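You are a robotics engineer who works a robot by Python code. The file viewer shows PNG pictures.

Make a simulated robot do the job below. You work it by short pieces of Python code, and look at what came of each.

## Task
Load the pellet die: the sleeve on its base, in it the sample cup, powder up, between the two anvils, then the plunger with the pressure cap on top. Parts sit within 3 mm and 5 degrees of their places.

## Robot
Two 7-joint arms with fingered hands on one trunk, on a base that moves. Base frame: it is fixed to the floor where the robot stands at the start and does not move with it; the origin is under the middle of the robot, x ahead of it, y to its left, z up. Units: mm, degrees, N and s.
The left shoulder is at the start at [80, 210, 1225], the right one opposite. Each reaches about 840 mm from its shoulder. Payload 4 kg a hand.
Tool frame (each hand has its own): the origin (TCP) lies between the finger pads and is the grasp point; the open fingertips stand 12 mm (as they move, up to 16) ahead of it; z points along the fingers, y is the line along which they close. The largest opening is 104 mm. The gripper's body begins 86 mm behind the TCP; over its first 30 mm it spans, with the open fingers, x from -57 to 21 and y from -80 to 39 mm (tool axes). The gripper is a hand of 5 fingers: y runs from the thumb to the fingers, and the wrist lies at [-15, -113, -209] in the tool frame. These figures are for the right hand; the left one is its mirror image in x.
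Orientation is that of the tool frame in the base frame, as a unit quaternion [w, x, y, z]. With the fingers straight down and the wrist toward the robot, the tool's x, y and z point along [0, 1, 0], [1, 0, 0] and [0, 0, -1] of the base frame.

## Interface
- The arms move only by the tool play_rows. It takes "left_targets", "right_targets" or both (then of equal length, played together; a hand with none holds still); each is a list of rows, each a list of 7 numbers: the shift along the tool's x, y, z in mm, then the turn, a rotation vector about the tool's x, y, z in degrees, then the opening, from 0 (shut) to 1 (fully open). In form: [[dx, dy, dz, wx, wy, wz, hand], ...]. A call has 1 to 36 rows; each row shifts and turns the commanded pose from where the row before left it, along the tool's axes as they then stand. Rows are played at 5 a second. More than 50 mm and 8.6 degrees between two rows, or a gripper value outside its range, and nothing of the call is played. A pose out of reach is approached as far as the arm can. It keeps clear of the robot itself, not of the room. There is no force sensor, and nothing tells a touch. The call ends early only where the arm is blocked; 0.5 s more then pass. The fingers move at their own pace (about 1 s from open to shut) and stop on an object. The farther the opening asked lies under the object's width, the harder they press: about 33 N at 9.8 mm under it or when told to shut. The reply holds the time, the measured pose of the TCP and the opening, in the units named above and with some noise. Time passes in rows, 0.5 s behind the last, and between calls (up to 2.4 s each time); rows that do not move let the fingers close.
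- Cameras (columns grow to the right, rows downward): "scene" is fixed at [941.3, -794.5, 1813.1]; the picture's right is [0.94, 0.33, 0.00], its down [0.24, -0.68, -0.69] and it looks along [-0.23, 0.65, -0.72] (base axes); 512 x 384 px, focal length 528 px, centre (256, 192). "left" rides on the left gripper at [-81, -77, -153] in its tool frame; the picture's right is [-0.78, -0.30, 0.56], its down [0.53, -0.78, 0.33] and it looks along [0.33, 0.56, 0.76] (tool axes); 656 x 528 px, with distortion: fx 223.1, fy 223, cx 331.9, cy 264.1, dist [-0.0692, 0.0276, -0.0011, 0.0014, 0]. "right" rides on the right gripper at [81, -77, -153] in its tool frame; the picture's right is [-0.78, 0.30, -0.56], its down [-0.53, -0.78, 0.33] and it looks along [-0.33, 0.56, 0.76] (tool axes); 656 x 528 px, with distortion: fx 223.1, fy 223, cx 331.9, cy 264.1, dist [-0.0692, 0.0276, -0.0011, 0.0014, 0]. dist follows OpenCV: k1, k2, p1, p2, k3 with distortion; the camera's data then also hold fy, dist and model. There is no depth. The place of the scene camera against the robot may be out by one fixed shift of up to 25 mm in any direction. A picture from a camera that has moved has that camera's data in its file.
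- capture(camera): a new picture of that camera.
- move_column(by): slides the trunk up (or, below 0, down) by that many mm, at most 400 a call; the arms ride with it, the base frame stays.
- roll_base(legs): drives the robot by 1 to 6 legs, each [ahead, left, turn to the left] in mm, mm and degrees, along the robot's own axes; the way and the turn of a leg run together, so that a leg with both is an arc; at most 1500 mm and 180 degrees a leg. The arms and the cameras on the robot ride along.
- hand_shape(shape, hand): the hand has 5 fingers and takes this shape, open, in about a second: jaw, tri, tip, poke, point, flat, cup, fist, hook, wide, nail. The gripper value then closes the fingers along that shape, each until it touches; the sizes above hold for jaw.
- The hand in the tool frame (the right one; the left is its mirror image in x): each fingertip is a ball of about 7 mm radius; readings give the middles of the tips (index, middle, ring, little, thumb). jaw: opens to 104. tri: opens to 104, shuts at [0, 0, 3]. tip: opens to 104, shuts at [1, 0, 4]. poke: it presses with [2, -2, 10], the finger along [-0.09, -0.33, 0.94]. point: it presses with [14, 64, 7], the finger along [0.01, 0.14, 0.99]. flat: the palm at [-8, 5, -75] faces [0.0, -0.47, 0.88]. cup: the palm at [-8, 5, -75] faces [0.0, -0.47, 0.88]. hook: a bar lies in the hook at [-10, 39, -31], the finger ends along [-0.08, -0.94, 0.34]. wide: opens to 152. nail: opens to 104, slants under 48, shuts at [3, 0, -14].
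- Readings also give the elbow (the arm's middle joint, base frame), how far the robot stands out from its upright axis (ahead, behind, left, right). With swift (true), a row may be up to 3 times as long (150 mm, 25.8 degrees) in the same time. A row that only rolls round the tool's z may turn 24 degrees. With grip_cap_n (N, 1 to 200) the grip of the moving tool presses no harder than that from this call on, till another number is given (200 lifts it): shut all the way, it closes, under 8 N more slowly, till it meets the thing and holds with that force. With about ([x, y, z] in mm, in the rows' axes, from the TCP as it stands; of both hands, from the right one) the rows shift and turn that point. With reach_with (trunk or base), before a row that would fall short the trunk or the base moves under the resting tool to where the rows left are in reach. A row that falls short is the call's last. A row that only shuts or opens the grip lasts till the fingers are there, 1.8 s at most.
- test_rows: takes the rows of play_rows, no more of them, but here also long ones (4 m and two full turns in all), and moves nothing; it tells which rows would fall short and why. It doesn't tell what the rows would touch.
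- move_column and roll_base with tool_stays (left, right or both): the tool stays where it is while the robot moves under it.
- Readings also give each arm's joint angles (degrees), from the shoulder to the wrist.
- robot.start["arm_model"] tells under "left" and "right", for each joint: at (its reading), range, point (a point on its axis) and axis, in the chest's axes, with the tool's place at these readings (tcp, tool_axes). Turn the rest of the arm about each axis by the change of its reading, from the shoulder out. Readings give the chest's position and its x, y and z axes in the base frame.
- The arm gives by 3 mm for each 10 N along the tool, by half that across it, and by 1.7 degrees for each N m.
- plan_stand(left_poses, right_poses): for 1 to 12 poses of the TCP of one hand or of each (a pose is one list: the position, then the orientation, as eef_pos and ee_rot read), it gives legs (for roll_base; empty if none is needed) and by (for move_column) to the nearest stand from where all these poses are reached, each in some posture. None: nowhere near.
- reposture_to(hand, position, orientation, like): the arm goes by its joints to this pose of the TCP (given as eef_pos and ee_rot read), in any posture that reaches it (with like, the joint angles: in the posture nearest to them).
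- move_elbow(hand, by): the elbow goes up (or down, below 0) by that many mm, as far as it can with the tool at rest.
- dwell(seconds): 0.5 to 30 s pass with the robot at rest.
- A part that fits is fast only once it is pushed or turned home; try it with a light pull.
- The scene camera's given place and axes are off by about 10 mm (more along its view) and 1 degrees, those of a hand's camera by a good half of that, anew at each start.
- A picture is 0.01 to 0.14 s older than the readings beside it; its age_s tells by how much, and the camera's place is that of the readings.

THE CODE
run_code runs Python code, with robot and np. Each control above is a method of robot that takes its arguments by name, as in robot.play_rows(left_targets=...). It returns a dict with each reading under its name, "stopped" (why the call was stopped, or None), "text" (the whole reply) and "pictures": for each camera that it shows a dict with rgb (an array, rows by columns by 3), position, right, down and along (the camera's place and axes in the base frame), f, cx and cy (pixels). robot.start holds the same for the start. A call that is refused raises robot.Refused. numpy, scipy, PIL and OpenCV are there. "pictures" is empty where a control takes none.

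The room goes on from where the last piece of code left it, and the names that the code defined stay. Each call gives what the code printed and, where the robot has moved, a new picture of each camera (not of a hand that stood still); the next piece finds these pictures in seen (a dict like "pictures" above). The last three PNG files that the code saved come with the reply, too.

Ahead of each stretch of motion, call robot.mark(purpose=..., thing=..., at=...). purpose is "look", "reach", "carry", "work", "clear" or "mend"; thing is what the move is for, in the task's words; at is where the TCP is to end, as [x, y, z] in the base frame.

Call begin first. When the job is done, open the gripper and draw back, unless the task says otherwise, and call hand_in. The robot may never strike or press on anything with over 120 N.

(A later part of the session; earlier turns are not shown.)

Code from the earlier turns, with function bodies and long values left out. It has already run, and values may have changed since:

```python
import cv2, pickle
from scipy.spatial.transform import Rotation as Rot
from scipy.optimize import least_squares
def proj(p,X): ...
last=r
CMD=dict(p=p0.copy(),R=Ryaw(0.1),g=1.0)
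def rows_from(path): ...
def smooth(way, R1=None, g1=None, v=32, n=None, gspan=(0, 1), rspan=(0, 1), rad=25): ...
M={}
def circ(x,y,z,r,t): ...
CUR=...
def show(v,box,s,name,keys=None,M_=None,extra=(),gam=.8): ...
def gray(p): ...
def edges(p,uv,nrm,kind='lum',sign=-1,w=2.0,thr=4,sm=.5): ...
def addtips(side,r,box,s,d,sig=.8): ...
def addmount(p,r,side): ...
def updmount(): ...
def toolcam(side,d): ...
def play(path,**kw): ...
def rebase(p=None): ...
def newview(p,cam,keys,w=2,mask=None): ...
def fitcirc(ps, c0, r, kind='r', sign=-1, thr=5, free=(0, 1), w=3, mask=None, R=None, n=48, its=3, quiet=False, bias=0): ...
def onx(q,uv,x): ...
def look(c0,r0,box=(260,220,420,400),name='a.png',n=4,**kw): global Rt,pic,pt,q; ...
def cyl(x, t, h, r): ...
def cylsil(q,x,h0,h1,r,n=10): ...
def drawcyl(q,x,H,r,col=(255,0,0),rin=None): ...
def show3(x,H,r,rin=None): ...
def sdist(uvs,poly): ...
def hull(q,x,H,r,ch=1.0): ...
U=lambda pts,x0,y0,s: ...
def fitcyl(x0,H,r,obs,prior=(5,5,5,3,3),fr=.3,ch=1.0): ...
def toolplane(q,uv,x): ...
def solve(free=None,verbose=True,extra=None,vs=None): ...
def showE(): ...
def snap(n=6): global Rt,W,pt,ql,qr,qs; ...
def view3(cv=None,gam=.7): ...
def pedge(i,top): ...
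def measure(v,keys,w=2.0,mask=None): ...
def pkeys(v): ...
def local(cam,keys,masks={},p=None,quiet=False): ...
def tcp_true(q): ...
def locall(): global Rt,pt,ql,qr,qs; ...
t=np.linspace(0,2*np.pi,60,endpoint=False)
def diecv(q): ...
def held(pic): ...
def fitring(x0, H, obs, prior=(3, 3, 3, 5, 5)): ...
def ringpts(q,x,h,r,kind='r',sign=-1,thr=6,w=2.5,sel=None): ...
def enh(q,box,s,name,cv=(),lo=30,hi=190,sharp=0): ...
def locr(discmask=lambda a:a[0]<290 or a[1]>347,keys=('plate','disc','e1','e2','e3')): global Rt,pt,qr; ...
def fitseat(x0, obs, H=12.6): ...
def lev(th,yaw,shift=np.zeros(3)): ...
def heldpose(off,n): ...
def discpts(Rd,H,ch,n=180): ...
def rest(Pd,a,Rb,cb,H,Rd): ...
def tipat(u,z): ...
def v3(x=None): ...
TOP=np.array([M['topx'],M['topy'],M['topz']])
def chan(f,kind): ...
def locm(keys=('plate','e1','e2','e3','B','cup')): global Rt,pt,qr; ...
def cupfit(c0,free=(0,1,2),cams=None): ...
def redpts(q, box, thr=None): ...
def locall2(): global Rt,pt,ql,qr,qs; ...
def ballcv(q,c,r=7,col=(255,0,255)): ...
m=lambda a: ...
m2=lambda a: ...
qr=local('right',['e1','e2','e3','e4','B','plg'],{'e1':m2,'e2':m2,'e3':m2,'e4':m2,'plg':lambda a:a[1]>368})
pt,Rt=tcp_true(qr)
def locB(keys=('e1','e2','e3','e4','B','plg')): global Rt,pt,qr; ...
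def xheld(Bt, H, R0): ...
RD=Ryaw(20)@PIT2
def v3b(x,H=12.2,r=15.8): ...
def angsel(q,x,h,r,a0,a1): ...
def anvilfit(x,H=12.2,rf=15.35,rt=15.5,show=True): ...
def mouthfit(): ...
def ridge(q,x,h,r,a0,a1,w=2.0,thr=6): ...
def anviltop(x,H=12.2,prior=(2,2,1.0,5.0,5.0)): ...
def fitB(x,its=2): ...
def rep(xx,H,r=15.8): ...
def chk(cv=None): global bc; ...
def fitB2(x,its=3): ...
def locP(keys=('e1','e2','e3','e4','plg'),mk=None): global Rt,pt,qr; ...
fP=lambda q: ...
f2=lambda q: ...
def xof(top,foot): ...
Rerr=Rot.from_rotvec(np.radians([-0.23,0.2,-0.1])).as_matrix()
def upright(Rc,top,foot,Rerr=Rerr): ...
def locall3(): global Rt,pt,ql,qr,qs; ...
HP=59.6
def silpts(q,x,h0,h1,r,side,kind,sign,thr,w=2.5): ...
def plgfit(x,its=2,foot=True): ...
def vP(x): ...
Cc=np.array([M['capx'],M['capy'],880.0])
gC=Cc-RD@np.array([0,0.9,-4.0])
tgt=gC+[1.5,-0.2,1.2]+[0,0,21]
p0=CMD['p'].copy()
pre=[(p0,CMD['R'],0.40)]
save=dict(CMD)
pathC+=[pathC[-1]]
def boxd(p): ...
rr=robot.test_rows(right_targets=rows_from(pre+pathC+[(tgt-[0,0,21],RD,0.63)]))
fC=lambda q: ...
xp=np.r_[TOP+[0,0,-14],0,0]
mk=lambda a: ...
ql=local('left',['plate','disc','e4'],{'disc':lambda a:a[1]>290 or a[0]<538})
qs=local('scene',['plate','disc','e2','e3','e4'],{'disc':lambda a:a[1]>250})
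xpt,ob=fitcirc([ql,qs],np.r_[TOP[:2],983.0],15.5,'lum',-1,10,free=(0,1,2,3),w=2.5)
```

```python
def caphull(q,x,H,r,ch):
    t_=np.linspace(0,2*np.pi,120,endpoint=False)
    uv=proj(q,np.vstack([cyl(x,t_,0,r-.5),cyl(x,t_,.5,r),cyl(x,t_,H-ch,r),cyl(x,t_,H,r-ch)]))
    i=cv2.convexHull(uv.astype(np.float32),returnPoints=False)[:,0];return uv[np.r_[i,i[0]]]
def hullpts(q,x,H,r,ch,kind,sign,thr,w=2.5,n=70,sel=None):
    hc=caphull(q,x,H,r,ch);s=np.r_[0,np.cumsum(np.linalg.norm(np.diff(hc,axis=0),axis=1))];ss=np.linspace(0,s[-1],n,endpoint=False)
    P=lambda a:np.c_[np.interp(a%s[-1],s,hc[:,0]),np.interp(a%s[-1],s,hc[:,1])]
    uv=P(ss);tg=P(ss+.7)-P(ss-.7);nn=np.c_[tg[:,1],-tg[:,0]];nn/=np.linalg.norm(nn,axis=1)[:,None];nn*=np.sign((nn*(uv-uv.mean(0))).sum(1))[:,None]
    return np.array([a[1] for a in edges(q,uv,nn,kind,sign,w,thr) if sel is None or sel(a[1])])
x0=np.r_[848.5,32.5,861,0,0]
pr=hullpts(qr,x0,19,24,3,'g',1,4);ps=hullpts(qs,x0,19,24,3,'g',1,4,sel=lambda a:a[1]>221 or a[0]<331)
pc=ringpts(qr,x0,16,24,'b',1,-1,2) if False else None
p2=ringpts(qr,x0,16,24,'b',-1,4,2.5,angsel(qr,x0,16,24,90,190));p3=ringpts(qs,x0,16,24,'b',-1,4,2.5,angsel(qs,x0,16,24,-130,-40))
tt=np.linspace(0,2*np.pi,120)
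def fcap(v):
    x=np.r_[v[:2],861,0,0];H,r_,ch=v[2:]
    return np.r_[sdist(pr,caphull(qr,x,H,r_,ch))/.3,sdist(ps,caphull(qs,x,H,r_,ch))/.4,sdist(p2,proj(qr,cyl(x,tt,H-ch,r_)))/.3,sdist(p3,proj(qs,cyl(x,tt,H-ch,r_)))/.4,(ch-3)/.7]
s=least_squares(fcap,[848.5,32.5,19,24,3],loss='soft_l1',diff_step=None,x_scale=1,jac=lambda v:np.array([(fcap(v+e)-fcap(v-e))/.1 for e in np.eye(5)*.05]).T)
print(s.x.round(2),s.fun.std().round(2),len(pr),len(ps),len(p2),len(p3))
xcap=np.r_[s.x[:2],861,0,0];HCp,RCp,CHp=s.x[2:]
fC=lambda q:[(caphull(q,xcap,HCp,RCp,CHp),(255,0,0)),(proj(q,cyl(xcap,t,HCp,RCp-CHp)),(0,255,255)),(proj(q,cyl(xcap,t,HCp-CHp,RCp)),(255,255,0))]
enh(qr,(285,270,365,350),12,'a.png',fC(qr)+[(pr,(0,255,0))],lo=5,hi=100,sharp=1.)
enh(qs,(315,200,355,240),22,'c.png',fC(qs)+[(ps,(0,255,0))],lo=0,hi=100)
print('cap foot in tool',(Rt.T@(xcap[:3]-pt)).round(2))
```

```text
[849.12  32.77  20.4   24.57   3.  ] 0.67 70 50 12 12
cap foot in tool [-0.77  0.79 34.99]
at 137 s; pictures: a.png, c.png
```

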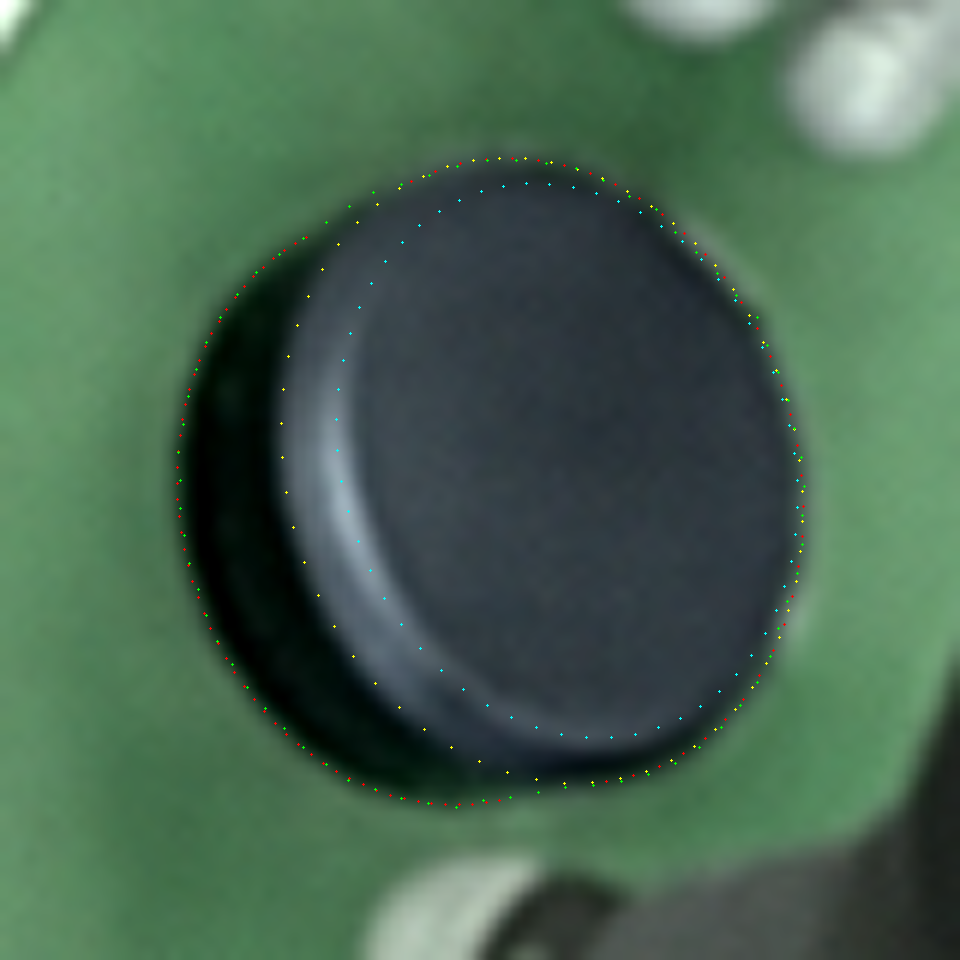

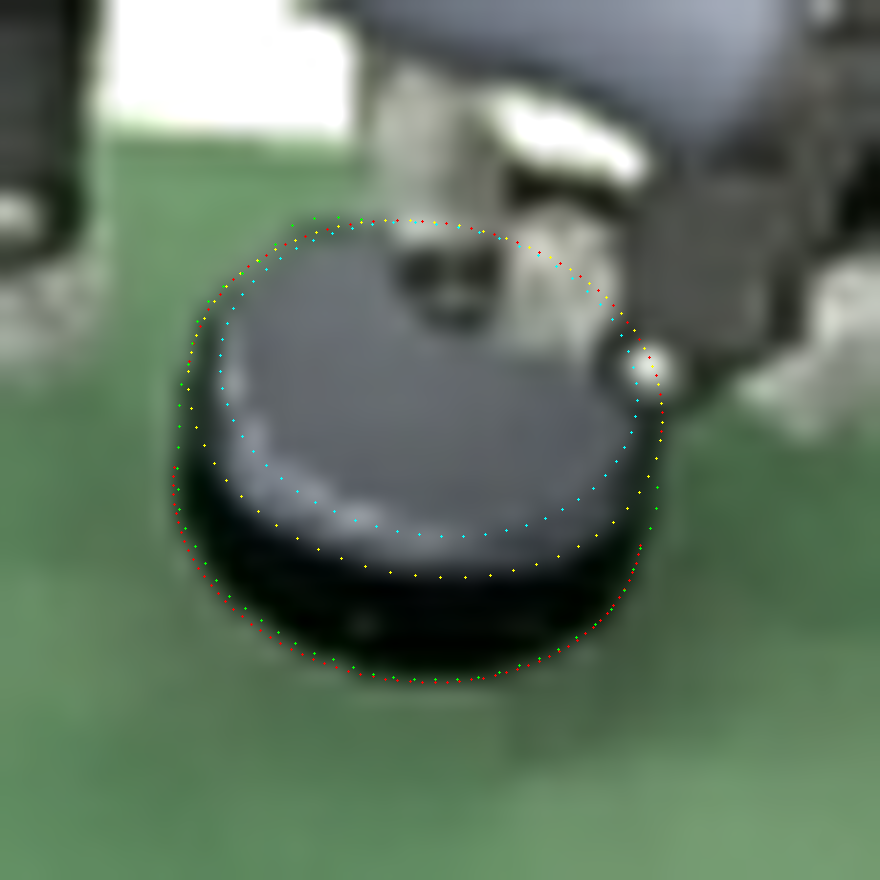

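```python
gC=np.array([xcap[0],xcap[1],872.6])-RD@np.array([0,0.6,3.5]);print(gC)
tgt=gC+[1.4,-0.7,1.9]
robot.mark(purpose='reach',thing='pressure cap',at=[float(a) for a in gC])
path=smooth([tgt],n=5)+[(tgt,RD,0.63),(tgt,RD,0.52),(tgt,RD,0.37),(tgt,RD,0.37)]
r=play(path,grip_cap_n=8)
snap(8);locP(('e1','e2','e3','e4'),mk);print('cap foot in tool',(Rt.T@(xcap[:3]-pt)).round(2))
enh(qr,(285,255,385,355),10,'a.png',fC(qr)+[ballcv(qr,pt+Rt@np.array(last['right_fingertips'][i]),7.5) for i in(0,1,4)],lo=5,hi=110,sharp=1.)
picC0=dict(qr);RC0=Rt.copy();ptC0=pt.copy()
```

```text
[848.45475458  32.53263534 876.08065976]
t 139.9 stopped None cmd [849.9  31.8 878. ] cam-tcp [849.36  32.62 875.9 ] read [847.8, 31.3, 876.8] rot err [-0.14  0.14  0.05]
 open 44.5 [[8.7, 29.4, 3.8], [-8.4, 28.7, 4.4], [-25.2, -7.1, -60.9], [-35.1, -7.5, -66.9], [1.0, -30.1, 3.1]] q [14.0, 79.0, -105.1, 71.9, 49.9, -46.4, 58.2] elbow [612.2, -280.2, 1172.4]
right dpos [-1.44  0.13 -0.69] drot [-0.   -0.06  0.01] rms 0.4 {'e1': 30, 'e2': 12, 'e4': 30}
true tcp [848.06  32.74 875.34] cmd [849.85  31.83 877.98] rot [-0.14  0.09  0.06]
cap foot in tool [-0.31  0.6  14.37]
at 140 s; pictures: scene, right, a.png
```

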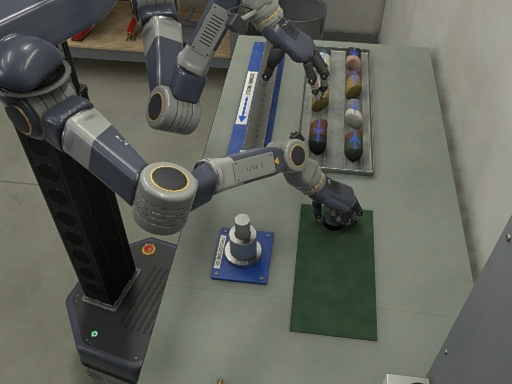

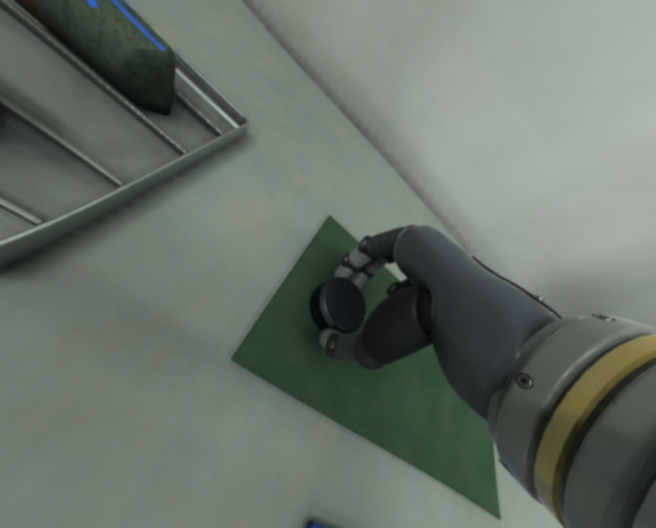

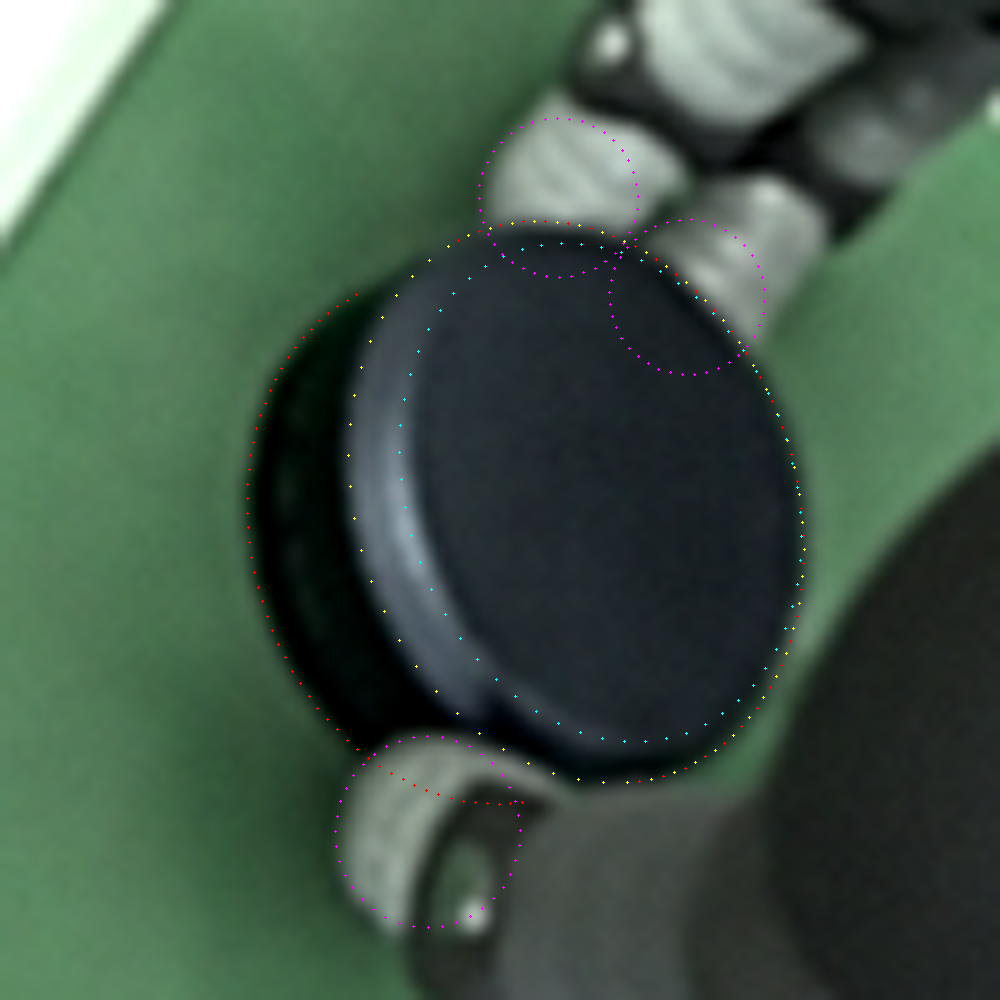

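```python
footC=RC0.T@(xcap[:3]-ptC0);topC=RC0.T@(xcap[:3]+[0,0,HCp]-ptC0)
PT=np.array([687.5,-127.4,983.1])
RCd=upright(RD,topC,footC);print(Rot.from_matrix(RCd@RD.T).as_rotvec(degrees=True))
tgt=PT+[0,0,5.0]-Rerr@RCd@footC-np.array([-0.7,0.6,0.3]);print(tgt)
p0=CMD['p'].copy()
path=smooth([p0+[-1,-3,32],[836,-48,928],[778,-110,1012],tgt+[0,0,13],tgt],R1=RCd,v=27,rad=24);path+=[path[-1]]
for q,Q,g in path:
    cam=q+Q@[81,-77,-153];wr=q+Q@[-15,-113,-209]
    print(q.round(0),'cam-left',boxd(cam).round(),'wrist-left',boxd(wr).round(),'foot',(q+Q@footC-PT).round())
robot.mark(purpose='carry',thing='pressure cap',at=[float(a) for a in tgt-[0,0,12]])
r=play(path,grip_cap_n=10)
snap(8);locall3()
xq=xof(topC,footC);print('by hand',(xq[:3]-PT).round(2),xq[3:].round(2))
def vC(x,extra=None):
    f=lambda q:diecv(q)+[(caphull(q,x,HCp,RCp,CHp),(255,0,0)),(proj(q,cyl(x,t,HCp,RCp-CHp)),(255,0,0)),(proj(q,circ(*PT,15.8,t)),(0,255,0))]+(extra(q) if extra else [])
    enh(qr,(275,262,380,357),10,'a.png',f(qr),lo=5,hi=150,sharp=1.);enh(ql,(548,205,656,297),11,'b.png',f(ql),lo=5,hi=150,sharp=.5);enh(qs,(218,195,268,247),19,'c.png',f(qs),lo=5,hi=170)
vC(xq)
```

```text
[ 9.07061891e-02 -1.13117613e-01  2.22213444e-17]
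[ 687.14796139 -128.02564913 1002.14339337]
[850.  32. 881.] cam-left 119.0 wrist-left 112.0 foot [ 163.  159. -117.]
[850.  31. 889.] cam-left 110.0 wrist-left 108.0 foot [ 163.  158. -108.]
[849.  28. 901.] cam-left 98.0 wrist-left 105.0 foot [162. 156. -96.]
[847.  16. 912.] cam-left 87.0 wrist-left 113.0 foot [160. 143. -85.]
[843.  -3. 918.] cam-left 85.0 wrist-left 130.0 foot [157. 124. -80.]
[840. -25. 923.] cam-left 89.0 wrist-left 151.0 foot [153. 102. -75.]
[833. -47. 932.] cam-left 96.0 wrist-left 171.0 foot [147.  80. -65.]
[822. -63. 949.] cam-left 98.0 wrist-left 187.0 foot [135.  64. -49.]
[809. -77. 968.] cam-left 103.0 wrist-left 201.0 foot [122.  50. -30.]
[796. -91. 986.] cam-left 113.0 wrist-left 215.0 foot [109.  36. -11.]
[ 782. -104. 1004.] cam-left 125.0 wrist-left 228.0 foot [95. 23.  6.]
[ 761. -113. 1012.] cam-left 134.0 wrist-left 237.0 foot [74. 14. 15.]
[ 738. -118. 1013.] cam-left 139.0 wrist-left 242.0 foot [52. 10. 16.]
[ 718. -122. 1014.] cam-left 146.0 wrist-left 248.0 foot [32.  6. 17.]
[ 702. -125. 1014.] cam-left 153.0 wrist-left 254.0 foot [16.  2. 17.]
[ 690. -128. 1012.] cam-left 160.0 wrist-left 259.0 foot [ 3. -0. 15.]
[ 687. -128. 1005.] cam-left 161.0 wrist-left 260.0 foot [ 1. -1.  8.]
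[ 687. -128. 1002.] cam-left 161.0 wrist-left 260.0 foot [ 1. -1.  5.]
[ 687. -128. 1002.] cam-left 161.0 wrist-left 260.0 foot [ 1. -1.  5.]
t 143.8 stopped None cmd [ 687.1 -128.  1002.1] cam-tcp [ 686.97 -128.35 1001.32] read [688.2, -128.8, 1001.4] rot err [-0.2   0.19 -0.02]
 open 43.1 [[8.9, 28.9, 3.9], [-8.4, 28.7, 4.4], [-24.8, -3.8, -65.0], [-36.8, -5.3, -70.2], [1.0, -30.1, 3.1]] q [59.1, 97.7, -97.8, 124.1, 59.4, -54.3, 57.6] elbow [466.3, -456.7, 1267.2]
right dpos [0.46 0.43 1.07] drot [-0.02  0.08 -0.01] rms 0.37 {'ep00': 16, 'ep10': 16, 'ep21': 9, 'ep31': 8, 'disc': 19, 'e1': 17, 'e3': 18, 'e4': 30}
left dpos [ 0.48 -0.76 -0.25] drot [-0.1  -0.04 -0.05] rms 0.45 {'ep00': 16, 'ep11': 12, 'ep31': 13, 'disc': 18, 'e1': 20, 'e4': 30}
scene dpos [0. 0. 0.] drot [-0.  0.  0.] rms 0.54 {'ep01': 7, 'ep11': 9, 'ep20': 16, 'ep30': 16, 'disc': 9, 'e1': 30, 'e2': 30, 'e3': 30, 'e4': 30}
true tcp [ 687.21 -128.   1002.23] cmd [ 687.15 -128.03 1002.14] rot [-0.23  0.27 -0.03]
by hand [ 0.74 -0.58  4.79] [0.   0.07]
at 144 s; pictures: scene, right, a.png, b.png, c.png
```

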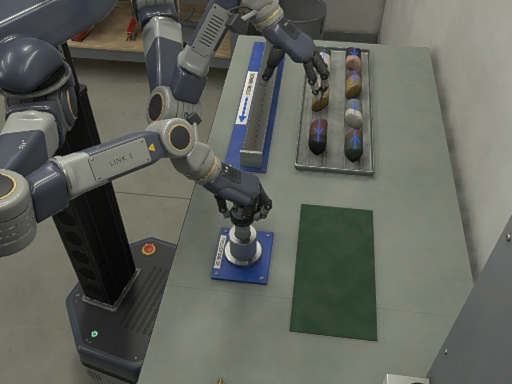

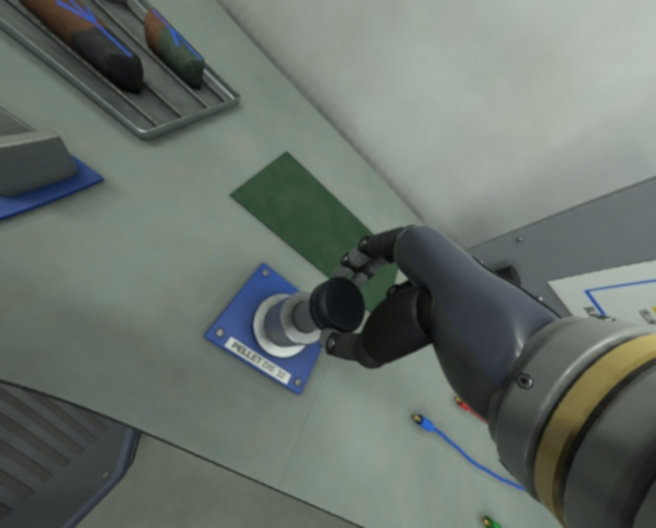

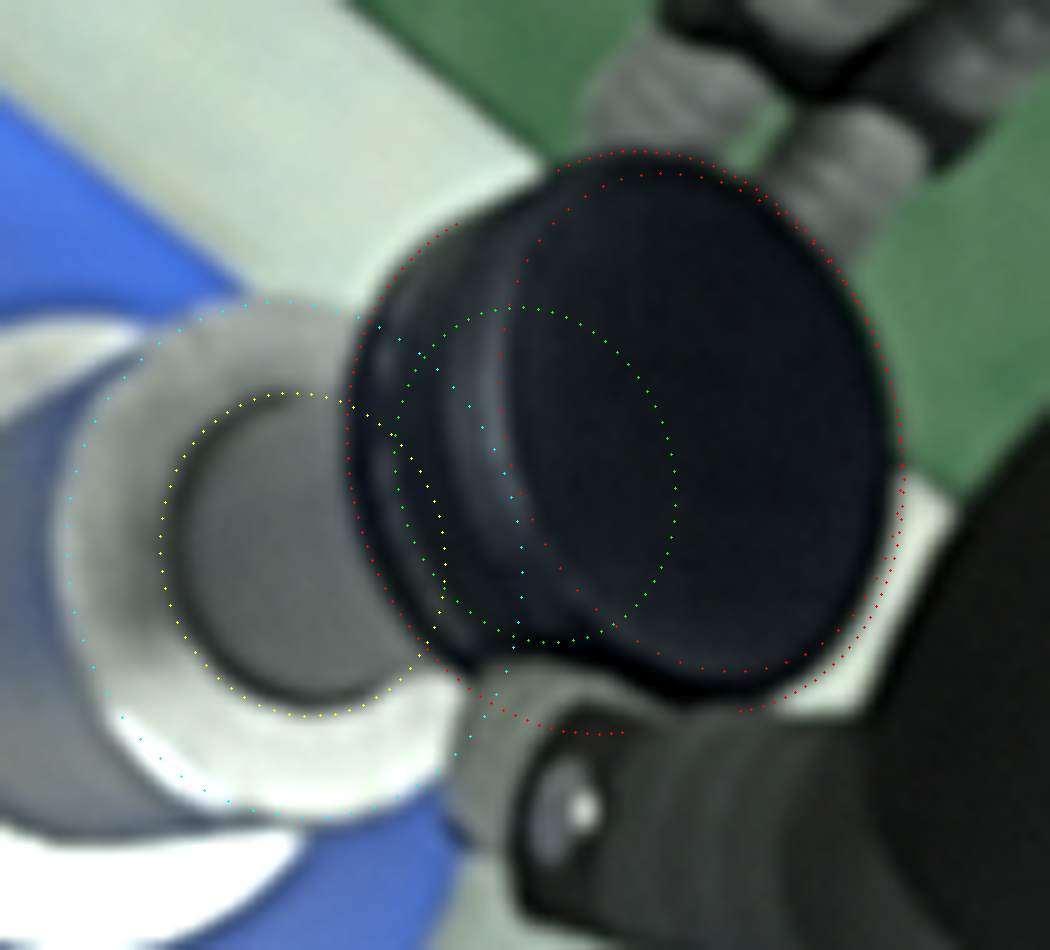

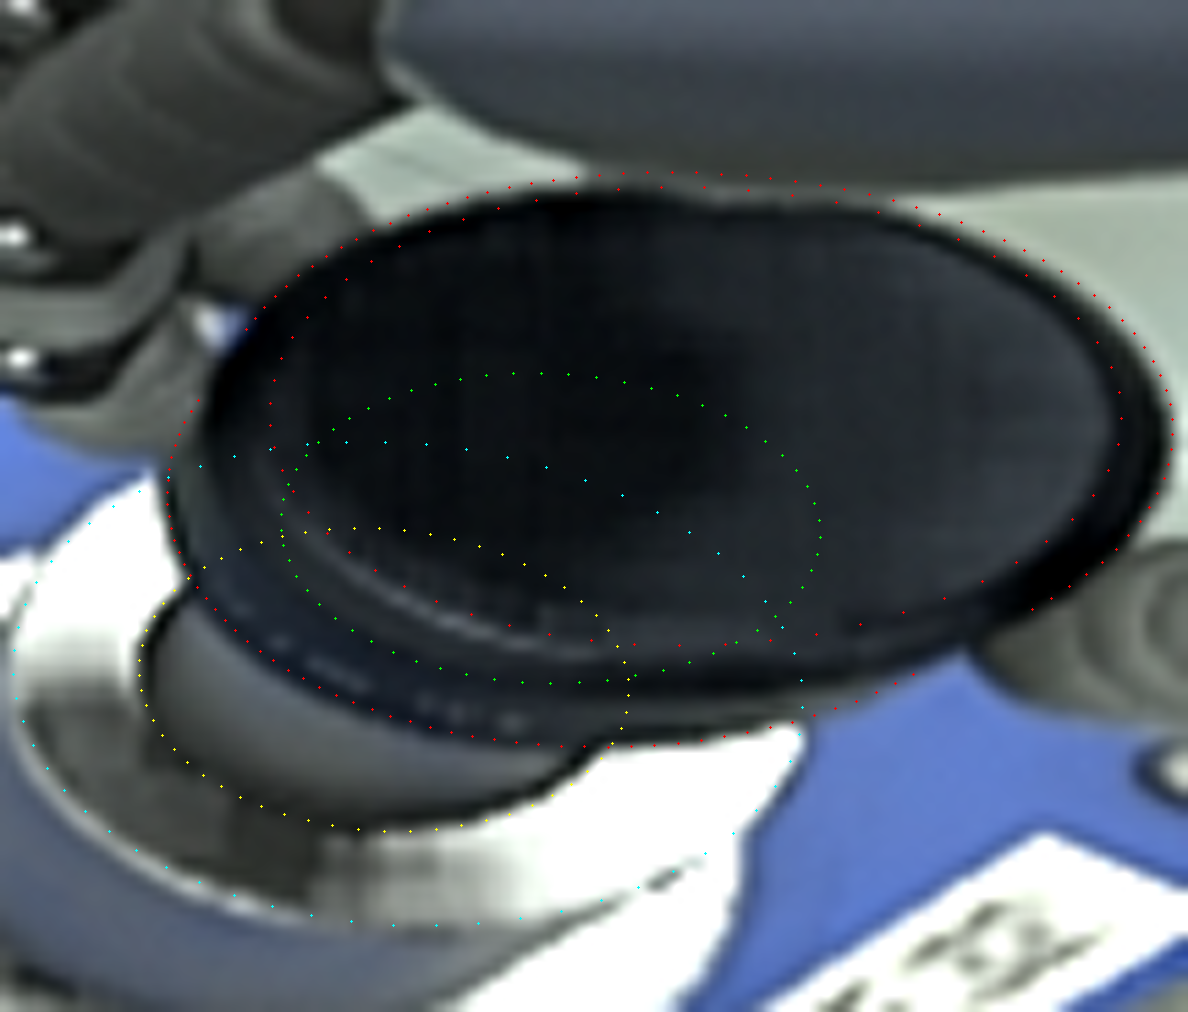

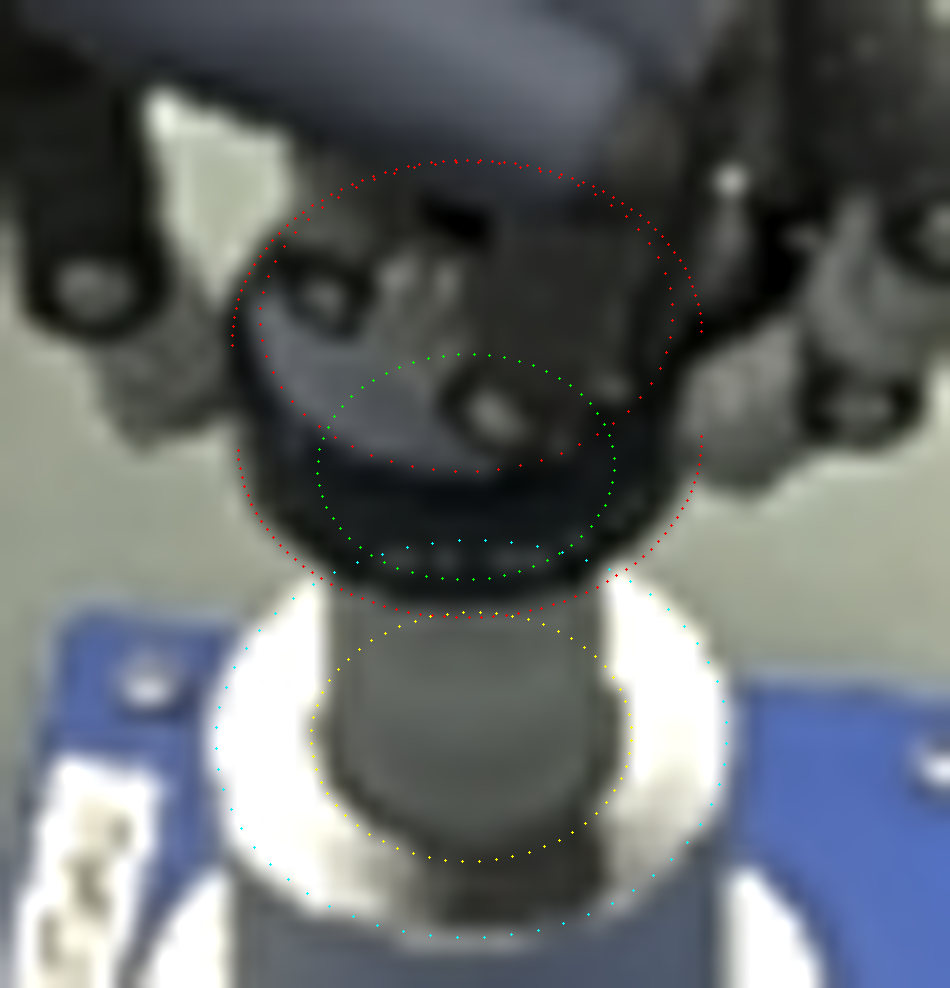

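```python
def capfit(x,its=2,rfix=None):
    for it in range(its):
        w=2.5 if it==0 else 1.6
        cen=lambda q:proj(q,cyl(x,np.array([0.]),HCp/2,0))[0]
        def ang(q,a): d=a-cen(q);return np.degrees(np.arctan2(-d[1],d[0]))%360
        pr=hullpts(qr,x,HCp,24.2,CHp,'lum',1,8,w,sel=lambda a:not(225<ang(qr,a)<305))
        pl=hullpts(ql,x,HCp,24.2,CHp,'lum',1,8,w,n=90,sel=lambda a:not(50<ang(ql,a)<105) and not(160<ang(ql,a)<190) and not(295<ang(ql,a)<345))
        ps=hullpts(qs,x,HCp,24.2,CHp,'lum',1,8,w,n=60,sel=lambda a:150<ang(qs,a)<355)
        def f(v):
            y=v[:5];r_=v[5]
            return np.r_[sdist(pr,caphull(qr,y,HCp,r_,CHp))/.3,sdist(pl,caphull(ql,y,HCp,r_,CHp))/.3,sdist(ps,caphull(qs,y,HCp,r_,CHp))/.4,(y[3:]-x[3:])/1.0,(r_-24.2)/(.01 if rfix else 1)]
        s=least_squares(f,np.r_[x,24.2],loss='soft_l1',jac=lambda v:np.array([(f(v+e)-f(v-e))/.1 for e in np.eye(6)*.05]).T);y=s.x[:5]
        x=np.r_[y[:3],x[3:]] if it<its-1 else y
    sd=np.sqrt(np.diag(np.linalg.pinv(s.jac.T@s.jac)))
    print('cap foot off plunger',(y[:3]-PT).round(2),'tilt',y[3:].round(2),'r',s.x[5].round(2),'sd',sd.round(2),'rms',s.fun.std().round(2),len(pr),len(pl),len(ps),'tool',(Rt.T@(y[:3]-pt)).round(2))
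    return y,{id(qr):pr,id(ql):pl,id(qs):ps}
yq,pp=capfit(xq)
vC(yq,lambda q:[(pp[id(q)],(255,0,255))])
```

```text
cap foot off plunger [0.27 0.29 5.07] tilt [0.74 0.32] r 24.6 sd [0.11 0.1  0.14 0.51 0.46 0.04] rms 0.91 54 51 35 tool [ 0.67  0.46 14.07]
at 144 s; pictures: a.png, b.png, c.png
```

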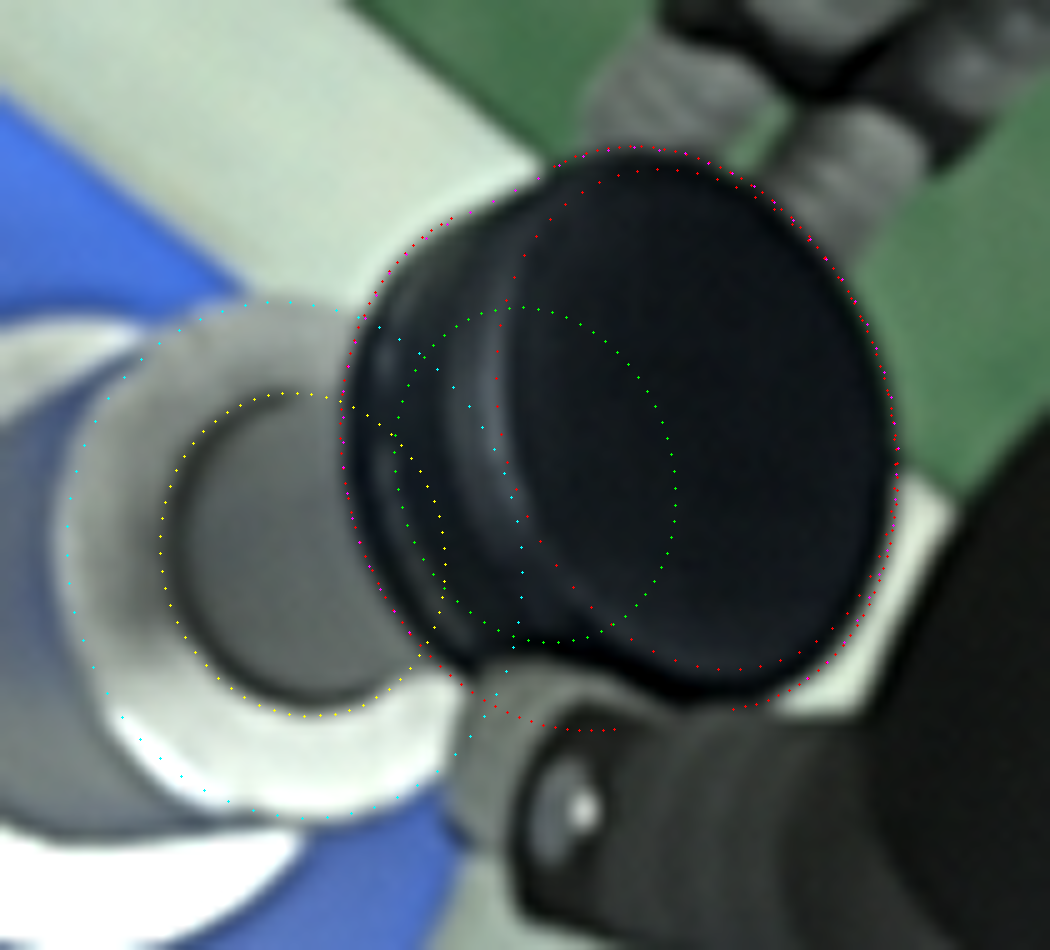

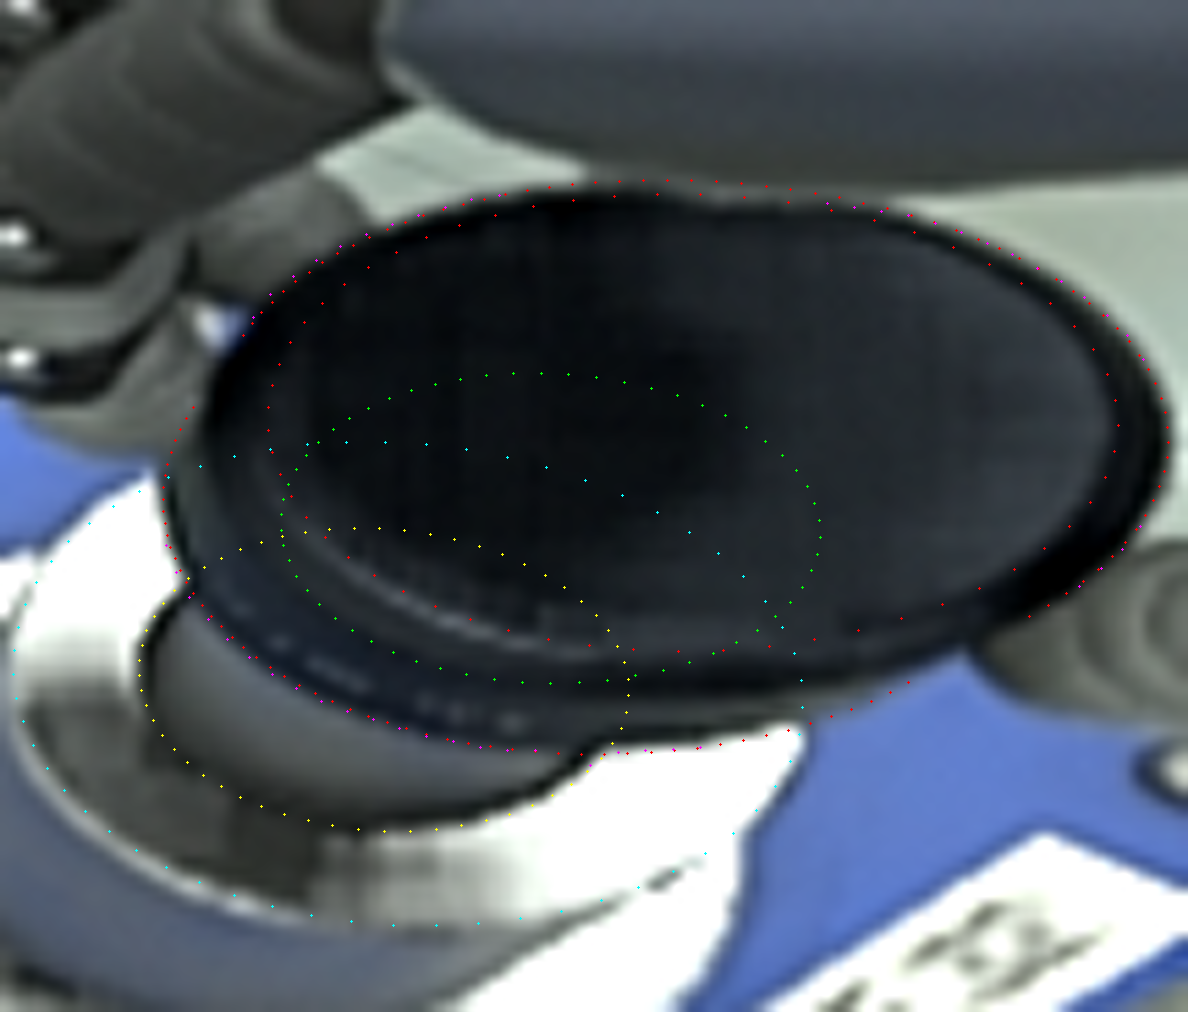

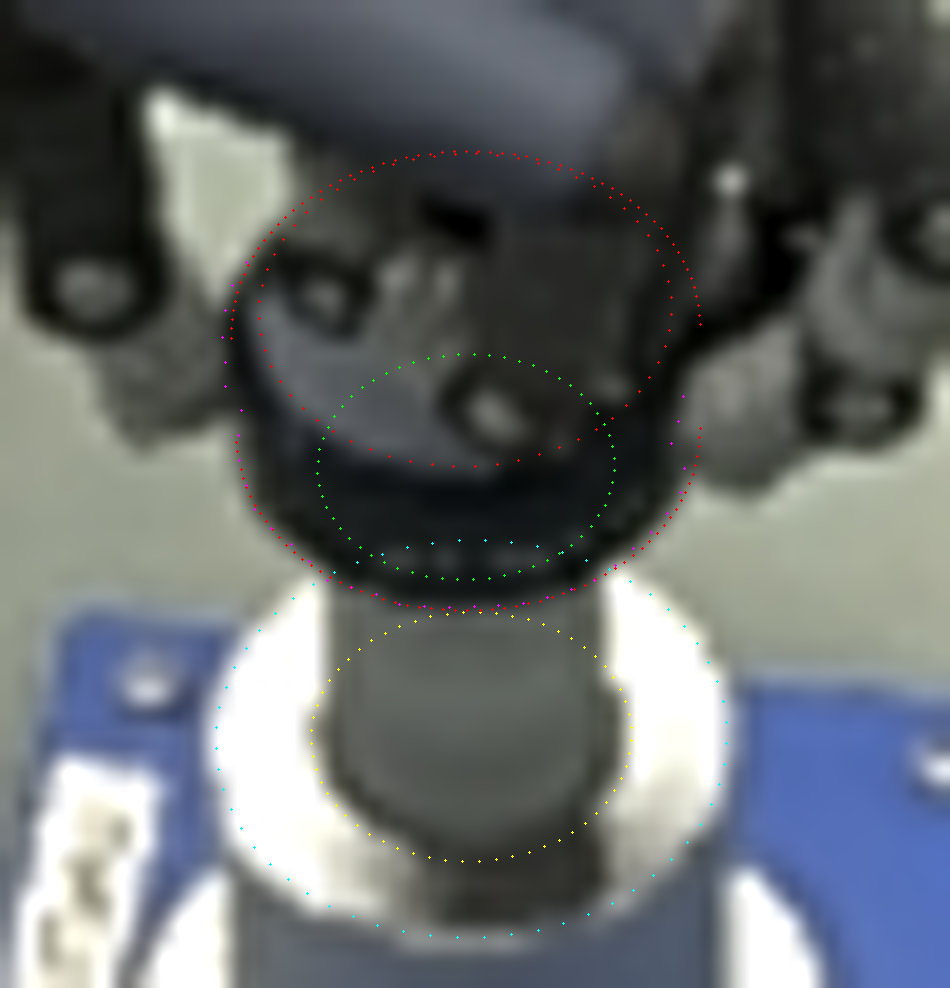

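```python
footC=Rt.T@(yq[:3]-pt);topC=Rt.T@(yq[:3]+[0.05,-0.1,HCp]-pt)
tgt=CMD['p']+[0.1,-0.5,-8.5]
robot.mark(purpose='carry',thing='pressure cap',at=[float(a) for a in tgt])
path=smooth([tgt],n=6)
r=play(path)
snap(8);locall3();xq=xof(topC,footC);print('by hand',(xq[:3]-PT).round(2),xq[3:].round(2))
yq,pp=capfit(xq);vC(yq,lambda q:[(pp[id(q)],(255,0,255))])
```

```text
t 145.1 stopped None cmd [ 687.2 -128.5  993.6] cam-tcp [ 685.49 -128.42  994.09] read [685.4, -127.7, 993.8] rot err [-0.29  0.19  0.12]
 open 43.1 [[8.9, 28.9, 3.9], [-8.4, 28.7, 4.4], [-24.8, -3.8, -65.0], [-36.8, -5.3, -70.2], [1.0, -30.1, 3.1]] q [59.1, 96.3, -99.2, 124.2, 57.2, -54.1, 58.2] elbow [466.7, -457.8, 1259.1]
right dpos [0.61 0.38 0.24] drot [ 0.06  0.1  -0.12] rms 0.4 {'ep00': 16, 'ep10': 16, 'ep21': 9, 'ep31': 8, 'disc': 18, 'e1': 16, 'e3': 19, 'e4': 30}
left dpos [ 0.21 -0.08 -0.87] drot [-0.01  0.01 -0.08] rms 0.33 {'ep00': 16, 'ep11': 12, 'ep31': 12, 'disc': 18, 'e1': 20, 'e4': 30}
scene dpos [ 0. -0.  0.] drot [-0.  0.  0.] rms 0.47 {'ep01': 7, 'ep11': 5, 'ep20': 16, 'ep30': 16, 'disc': 9, 'e1': 30, 'e2': 30, 'e3': 30, 'e4': 30}
true tcp [ 685.71 -128.13  994.06] cmd [ 687.25 -128.53  993.64] rot [-0.23  0.29 -0.  ]
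by hand [-1.24  0.16 -3.1 ] [0.28 0.16]
cap foot off plunger [-1.15  0.08 -3.21] tilt [1.1  0.42] r 24.63 sd [0.11 0.1  0.14 0.51 0.45 0.05] rms 0.93 53 52 35 tool [ 0.56  0.51 14.19]
at 145 s; pictures: scene, right, a.png, b.png, c.png
```

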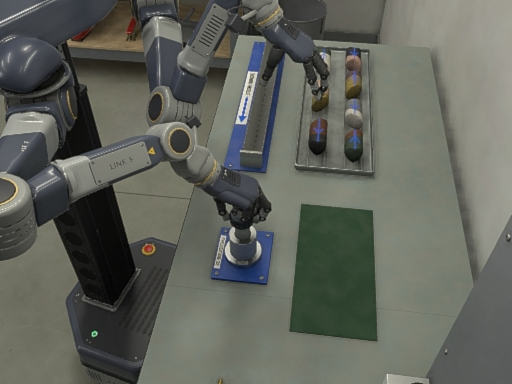

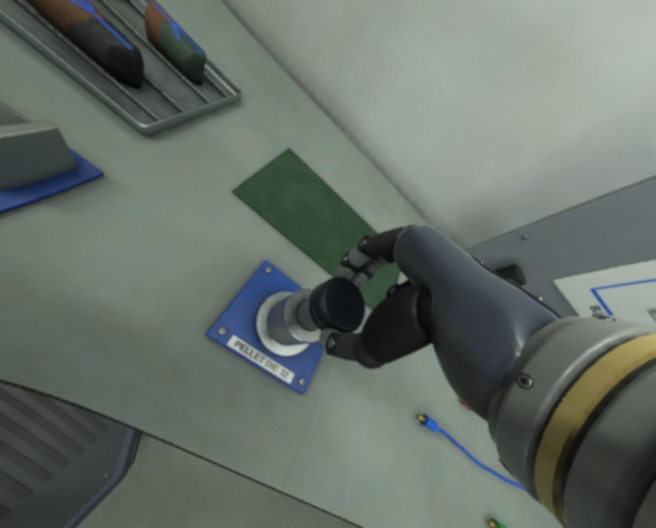

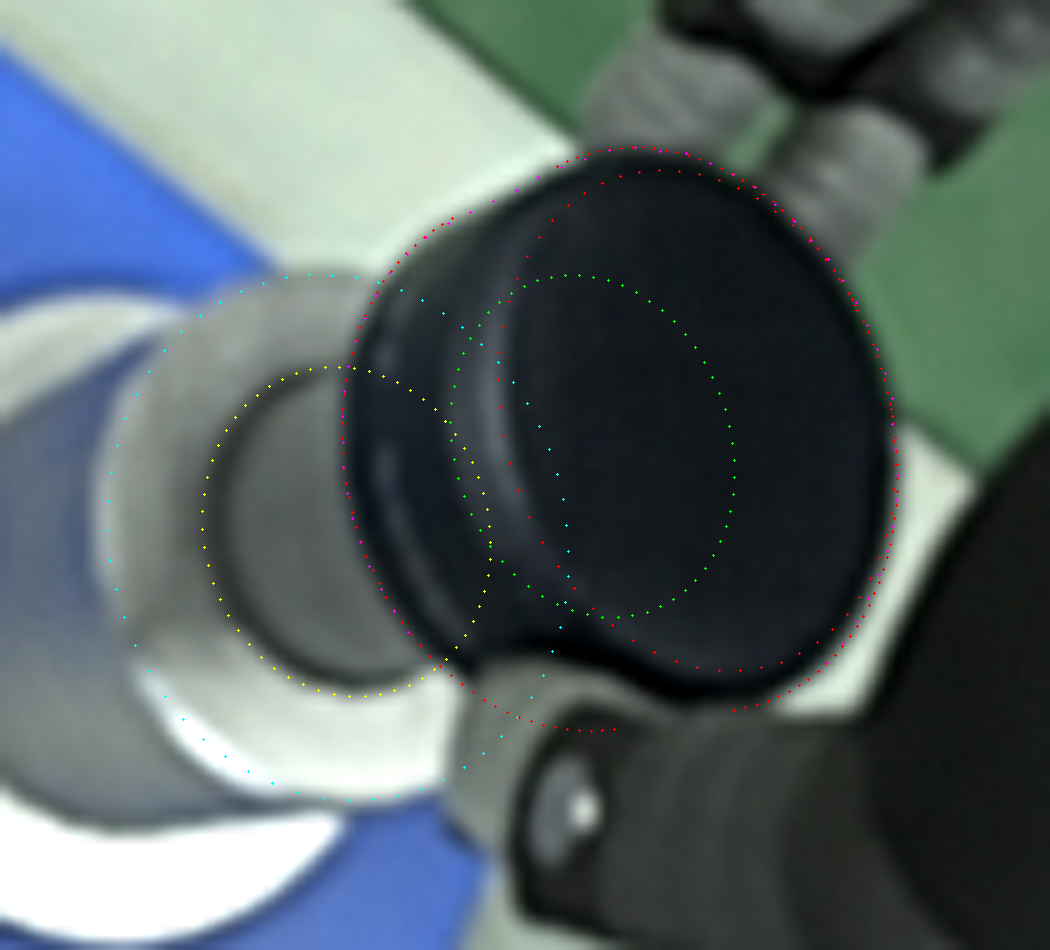

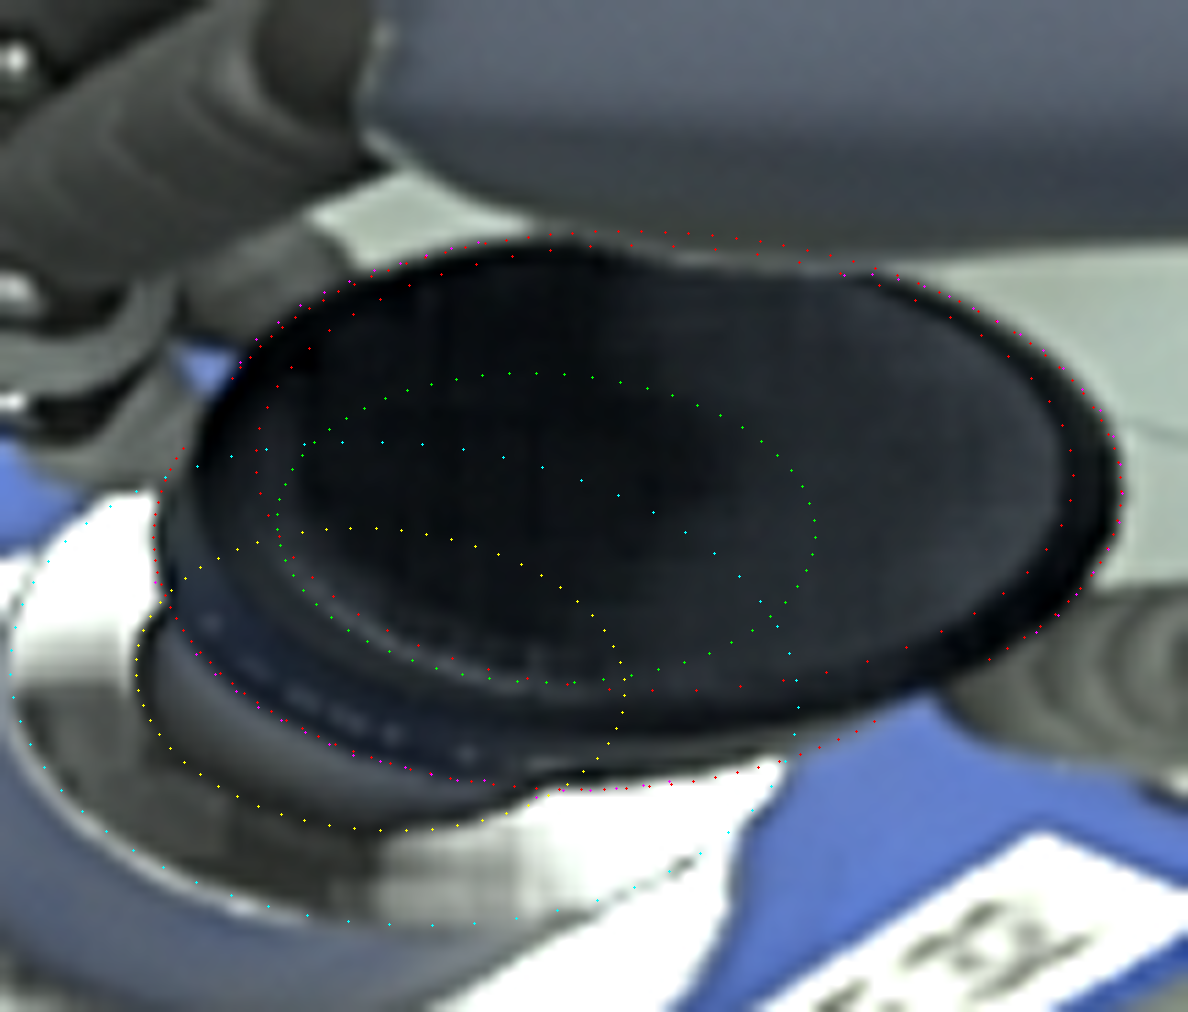

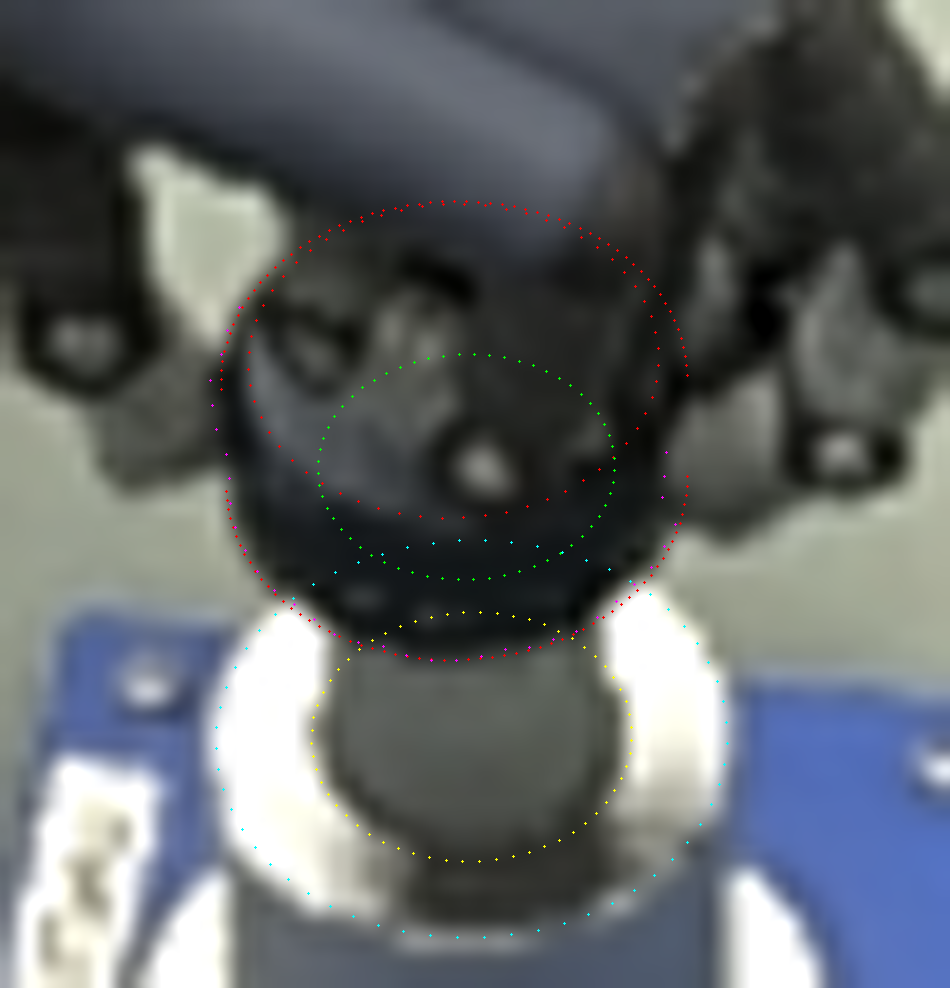

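```python
tgt=CMD['p']+[0.8,0.0,-6.0]
robot.mark(purpose='carry',thing='pressure cap',at=[float(a) for a in tgt])
path=smooth([CMD['p']+[0.8,0,-2],tgt],n=5,rad=1)
r=play(path)
snap(8);locall3();xq=xof(topC,footC);print('by hand',(xq[:3]-PT).round(2),xq[3:].round(2))
yq,pp=capfit(xq);vC(yq,lambda q:[(pp[id(q)],(255,0,255))])
```

```text
t 146.4 stopped None cmd [ 688.  -128.5  987.6] cam-tcp [ 687.29 -128.35  989.07] read [687.7, -127.9, 989.4] rot err [-0.19  0.2   0.02]
 open 43.3 [[7.9, 28.4, 4.3], [-8.4, 28.7, 4.4], [-24.8, -3.8, -65.0], [-36.8, -5.3, -70.2], [1.1, -28.6, 2.6]] q [58.8, 95.4, -100.0, 123.7, 56.0, -53.8, 58.2] elbow [469.7, -458.8, 1257.5]
right dpos [0.25 0.21 0.71] drot [-0.01  0.07 -0.01] rms 0.35 {'ep00': 16, 'ep10': 16, 'ep21': 9, 'ep31': 8, 'disc': 18, 'e1': 16, 'e3': 19, 'e4': 30}
left dpos [ 0.18 -0.11 -0.84] drot [-0.01  0.02 -0.07] rms 0.32 {'ep00': 16, 'ep11': 12, 'ep31': 12, 'disc': 18, 'e1': 20, 'e4': 30}
scene dpos [0. 0. 0.] drot [-0.  0.  0.] rms 0.54 {'ep01': 7, 'ep11': 9, 'ep20': 16, 'ep30': 16, 'disc': 9, 'e1': 30, 'e2': 30, 'e3': 30, 'e4': 30}
true tcp [ 687.34 -128.16  989.66] cmd [ 688.05 -128.53  987.64] rot [-0.2   0.27  0.01]
by hand [ 0.4   0.14 -7.5 ] [0.31 0.14]
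cap foot off plunger [ 0.64  0.32 -7.2 ] tilt [0.56 0.7 ] r 24.59 sd [0.11 0.1  0.14 0.48 0.46 0.05] rms 0.92 53 51 35 tool [ 0.75  0.76 13.78]
at 146 s; pictures: scene, right, a.png, b.png, c.png
```

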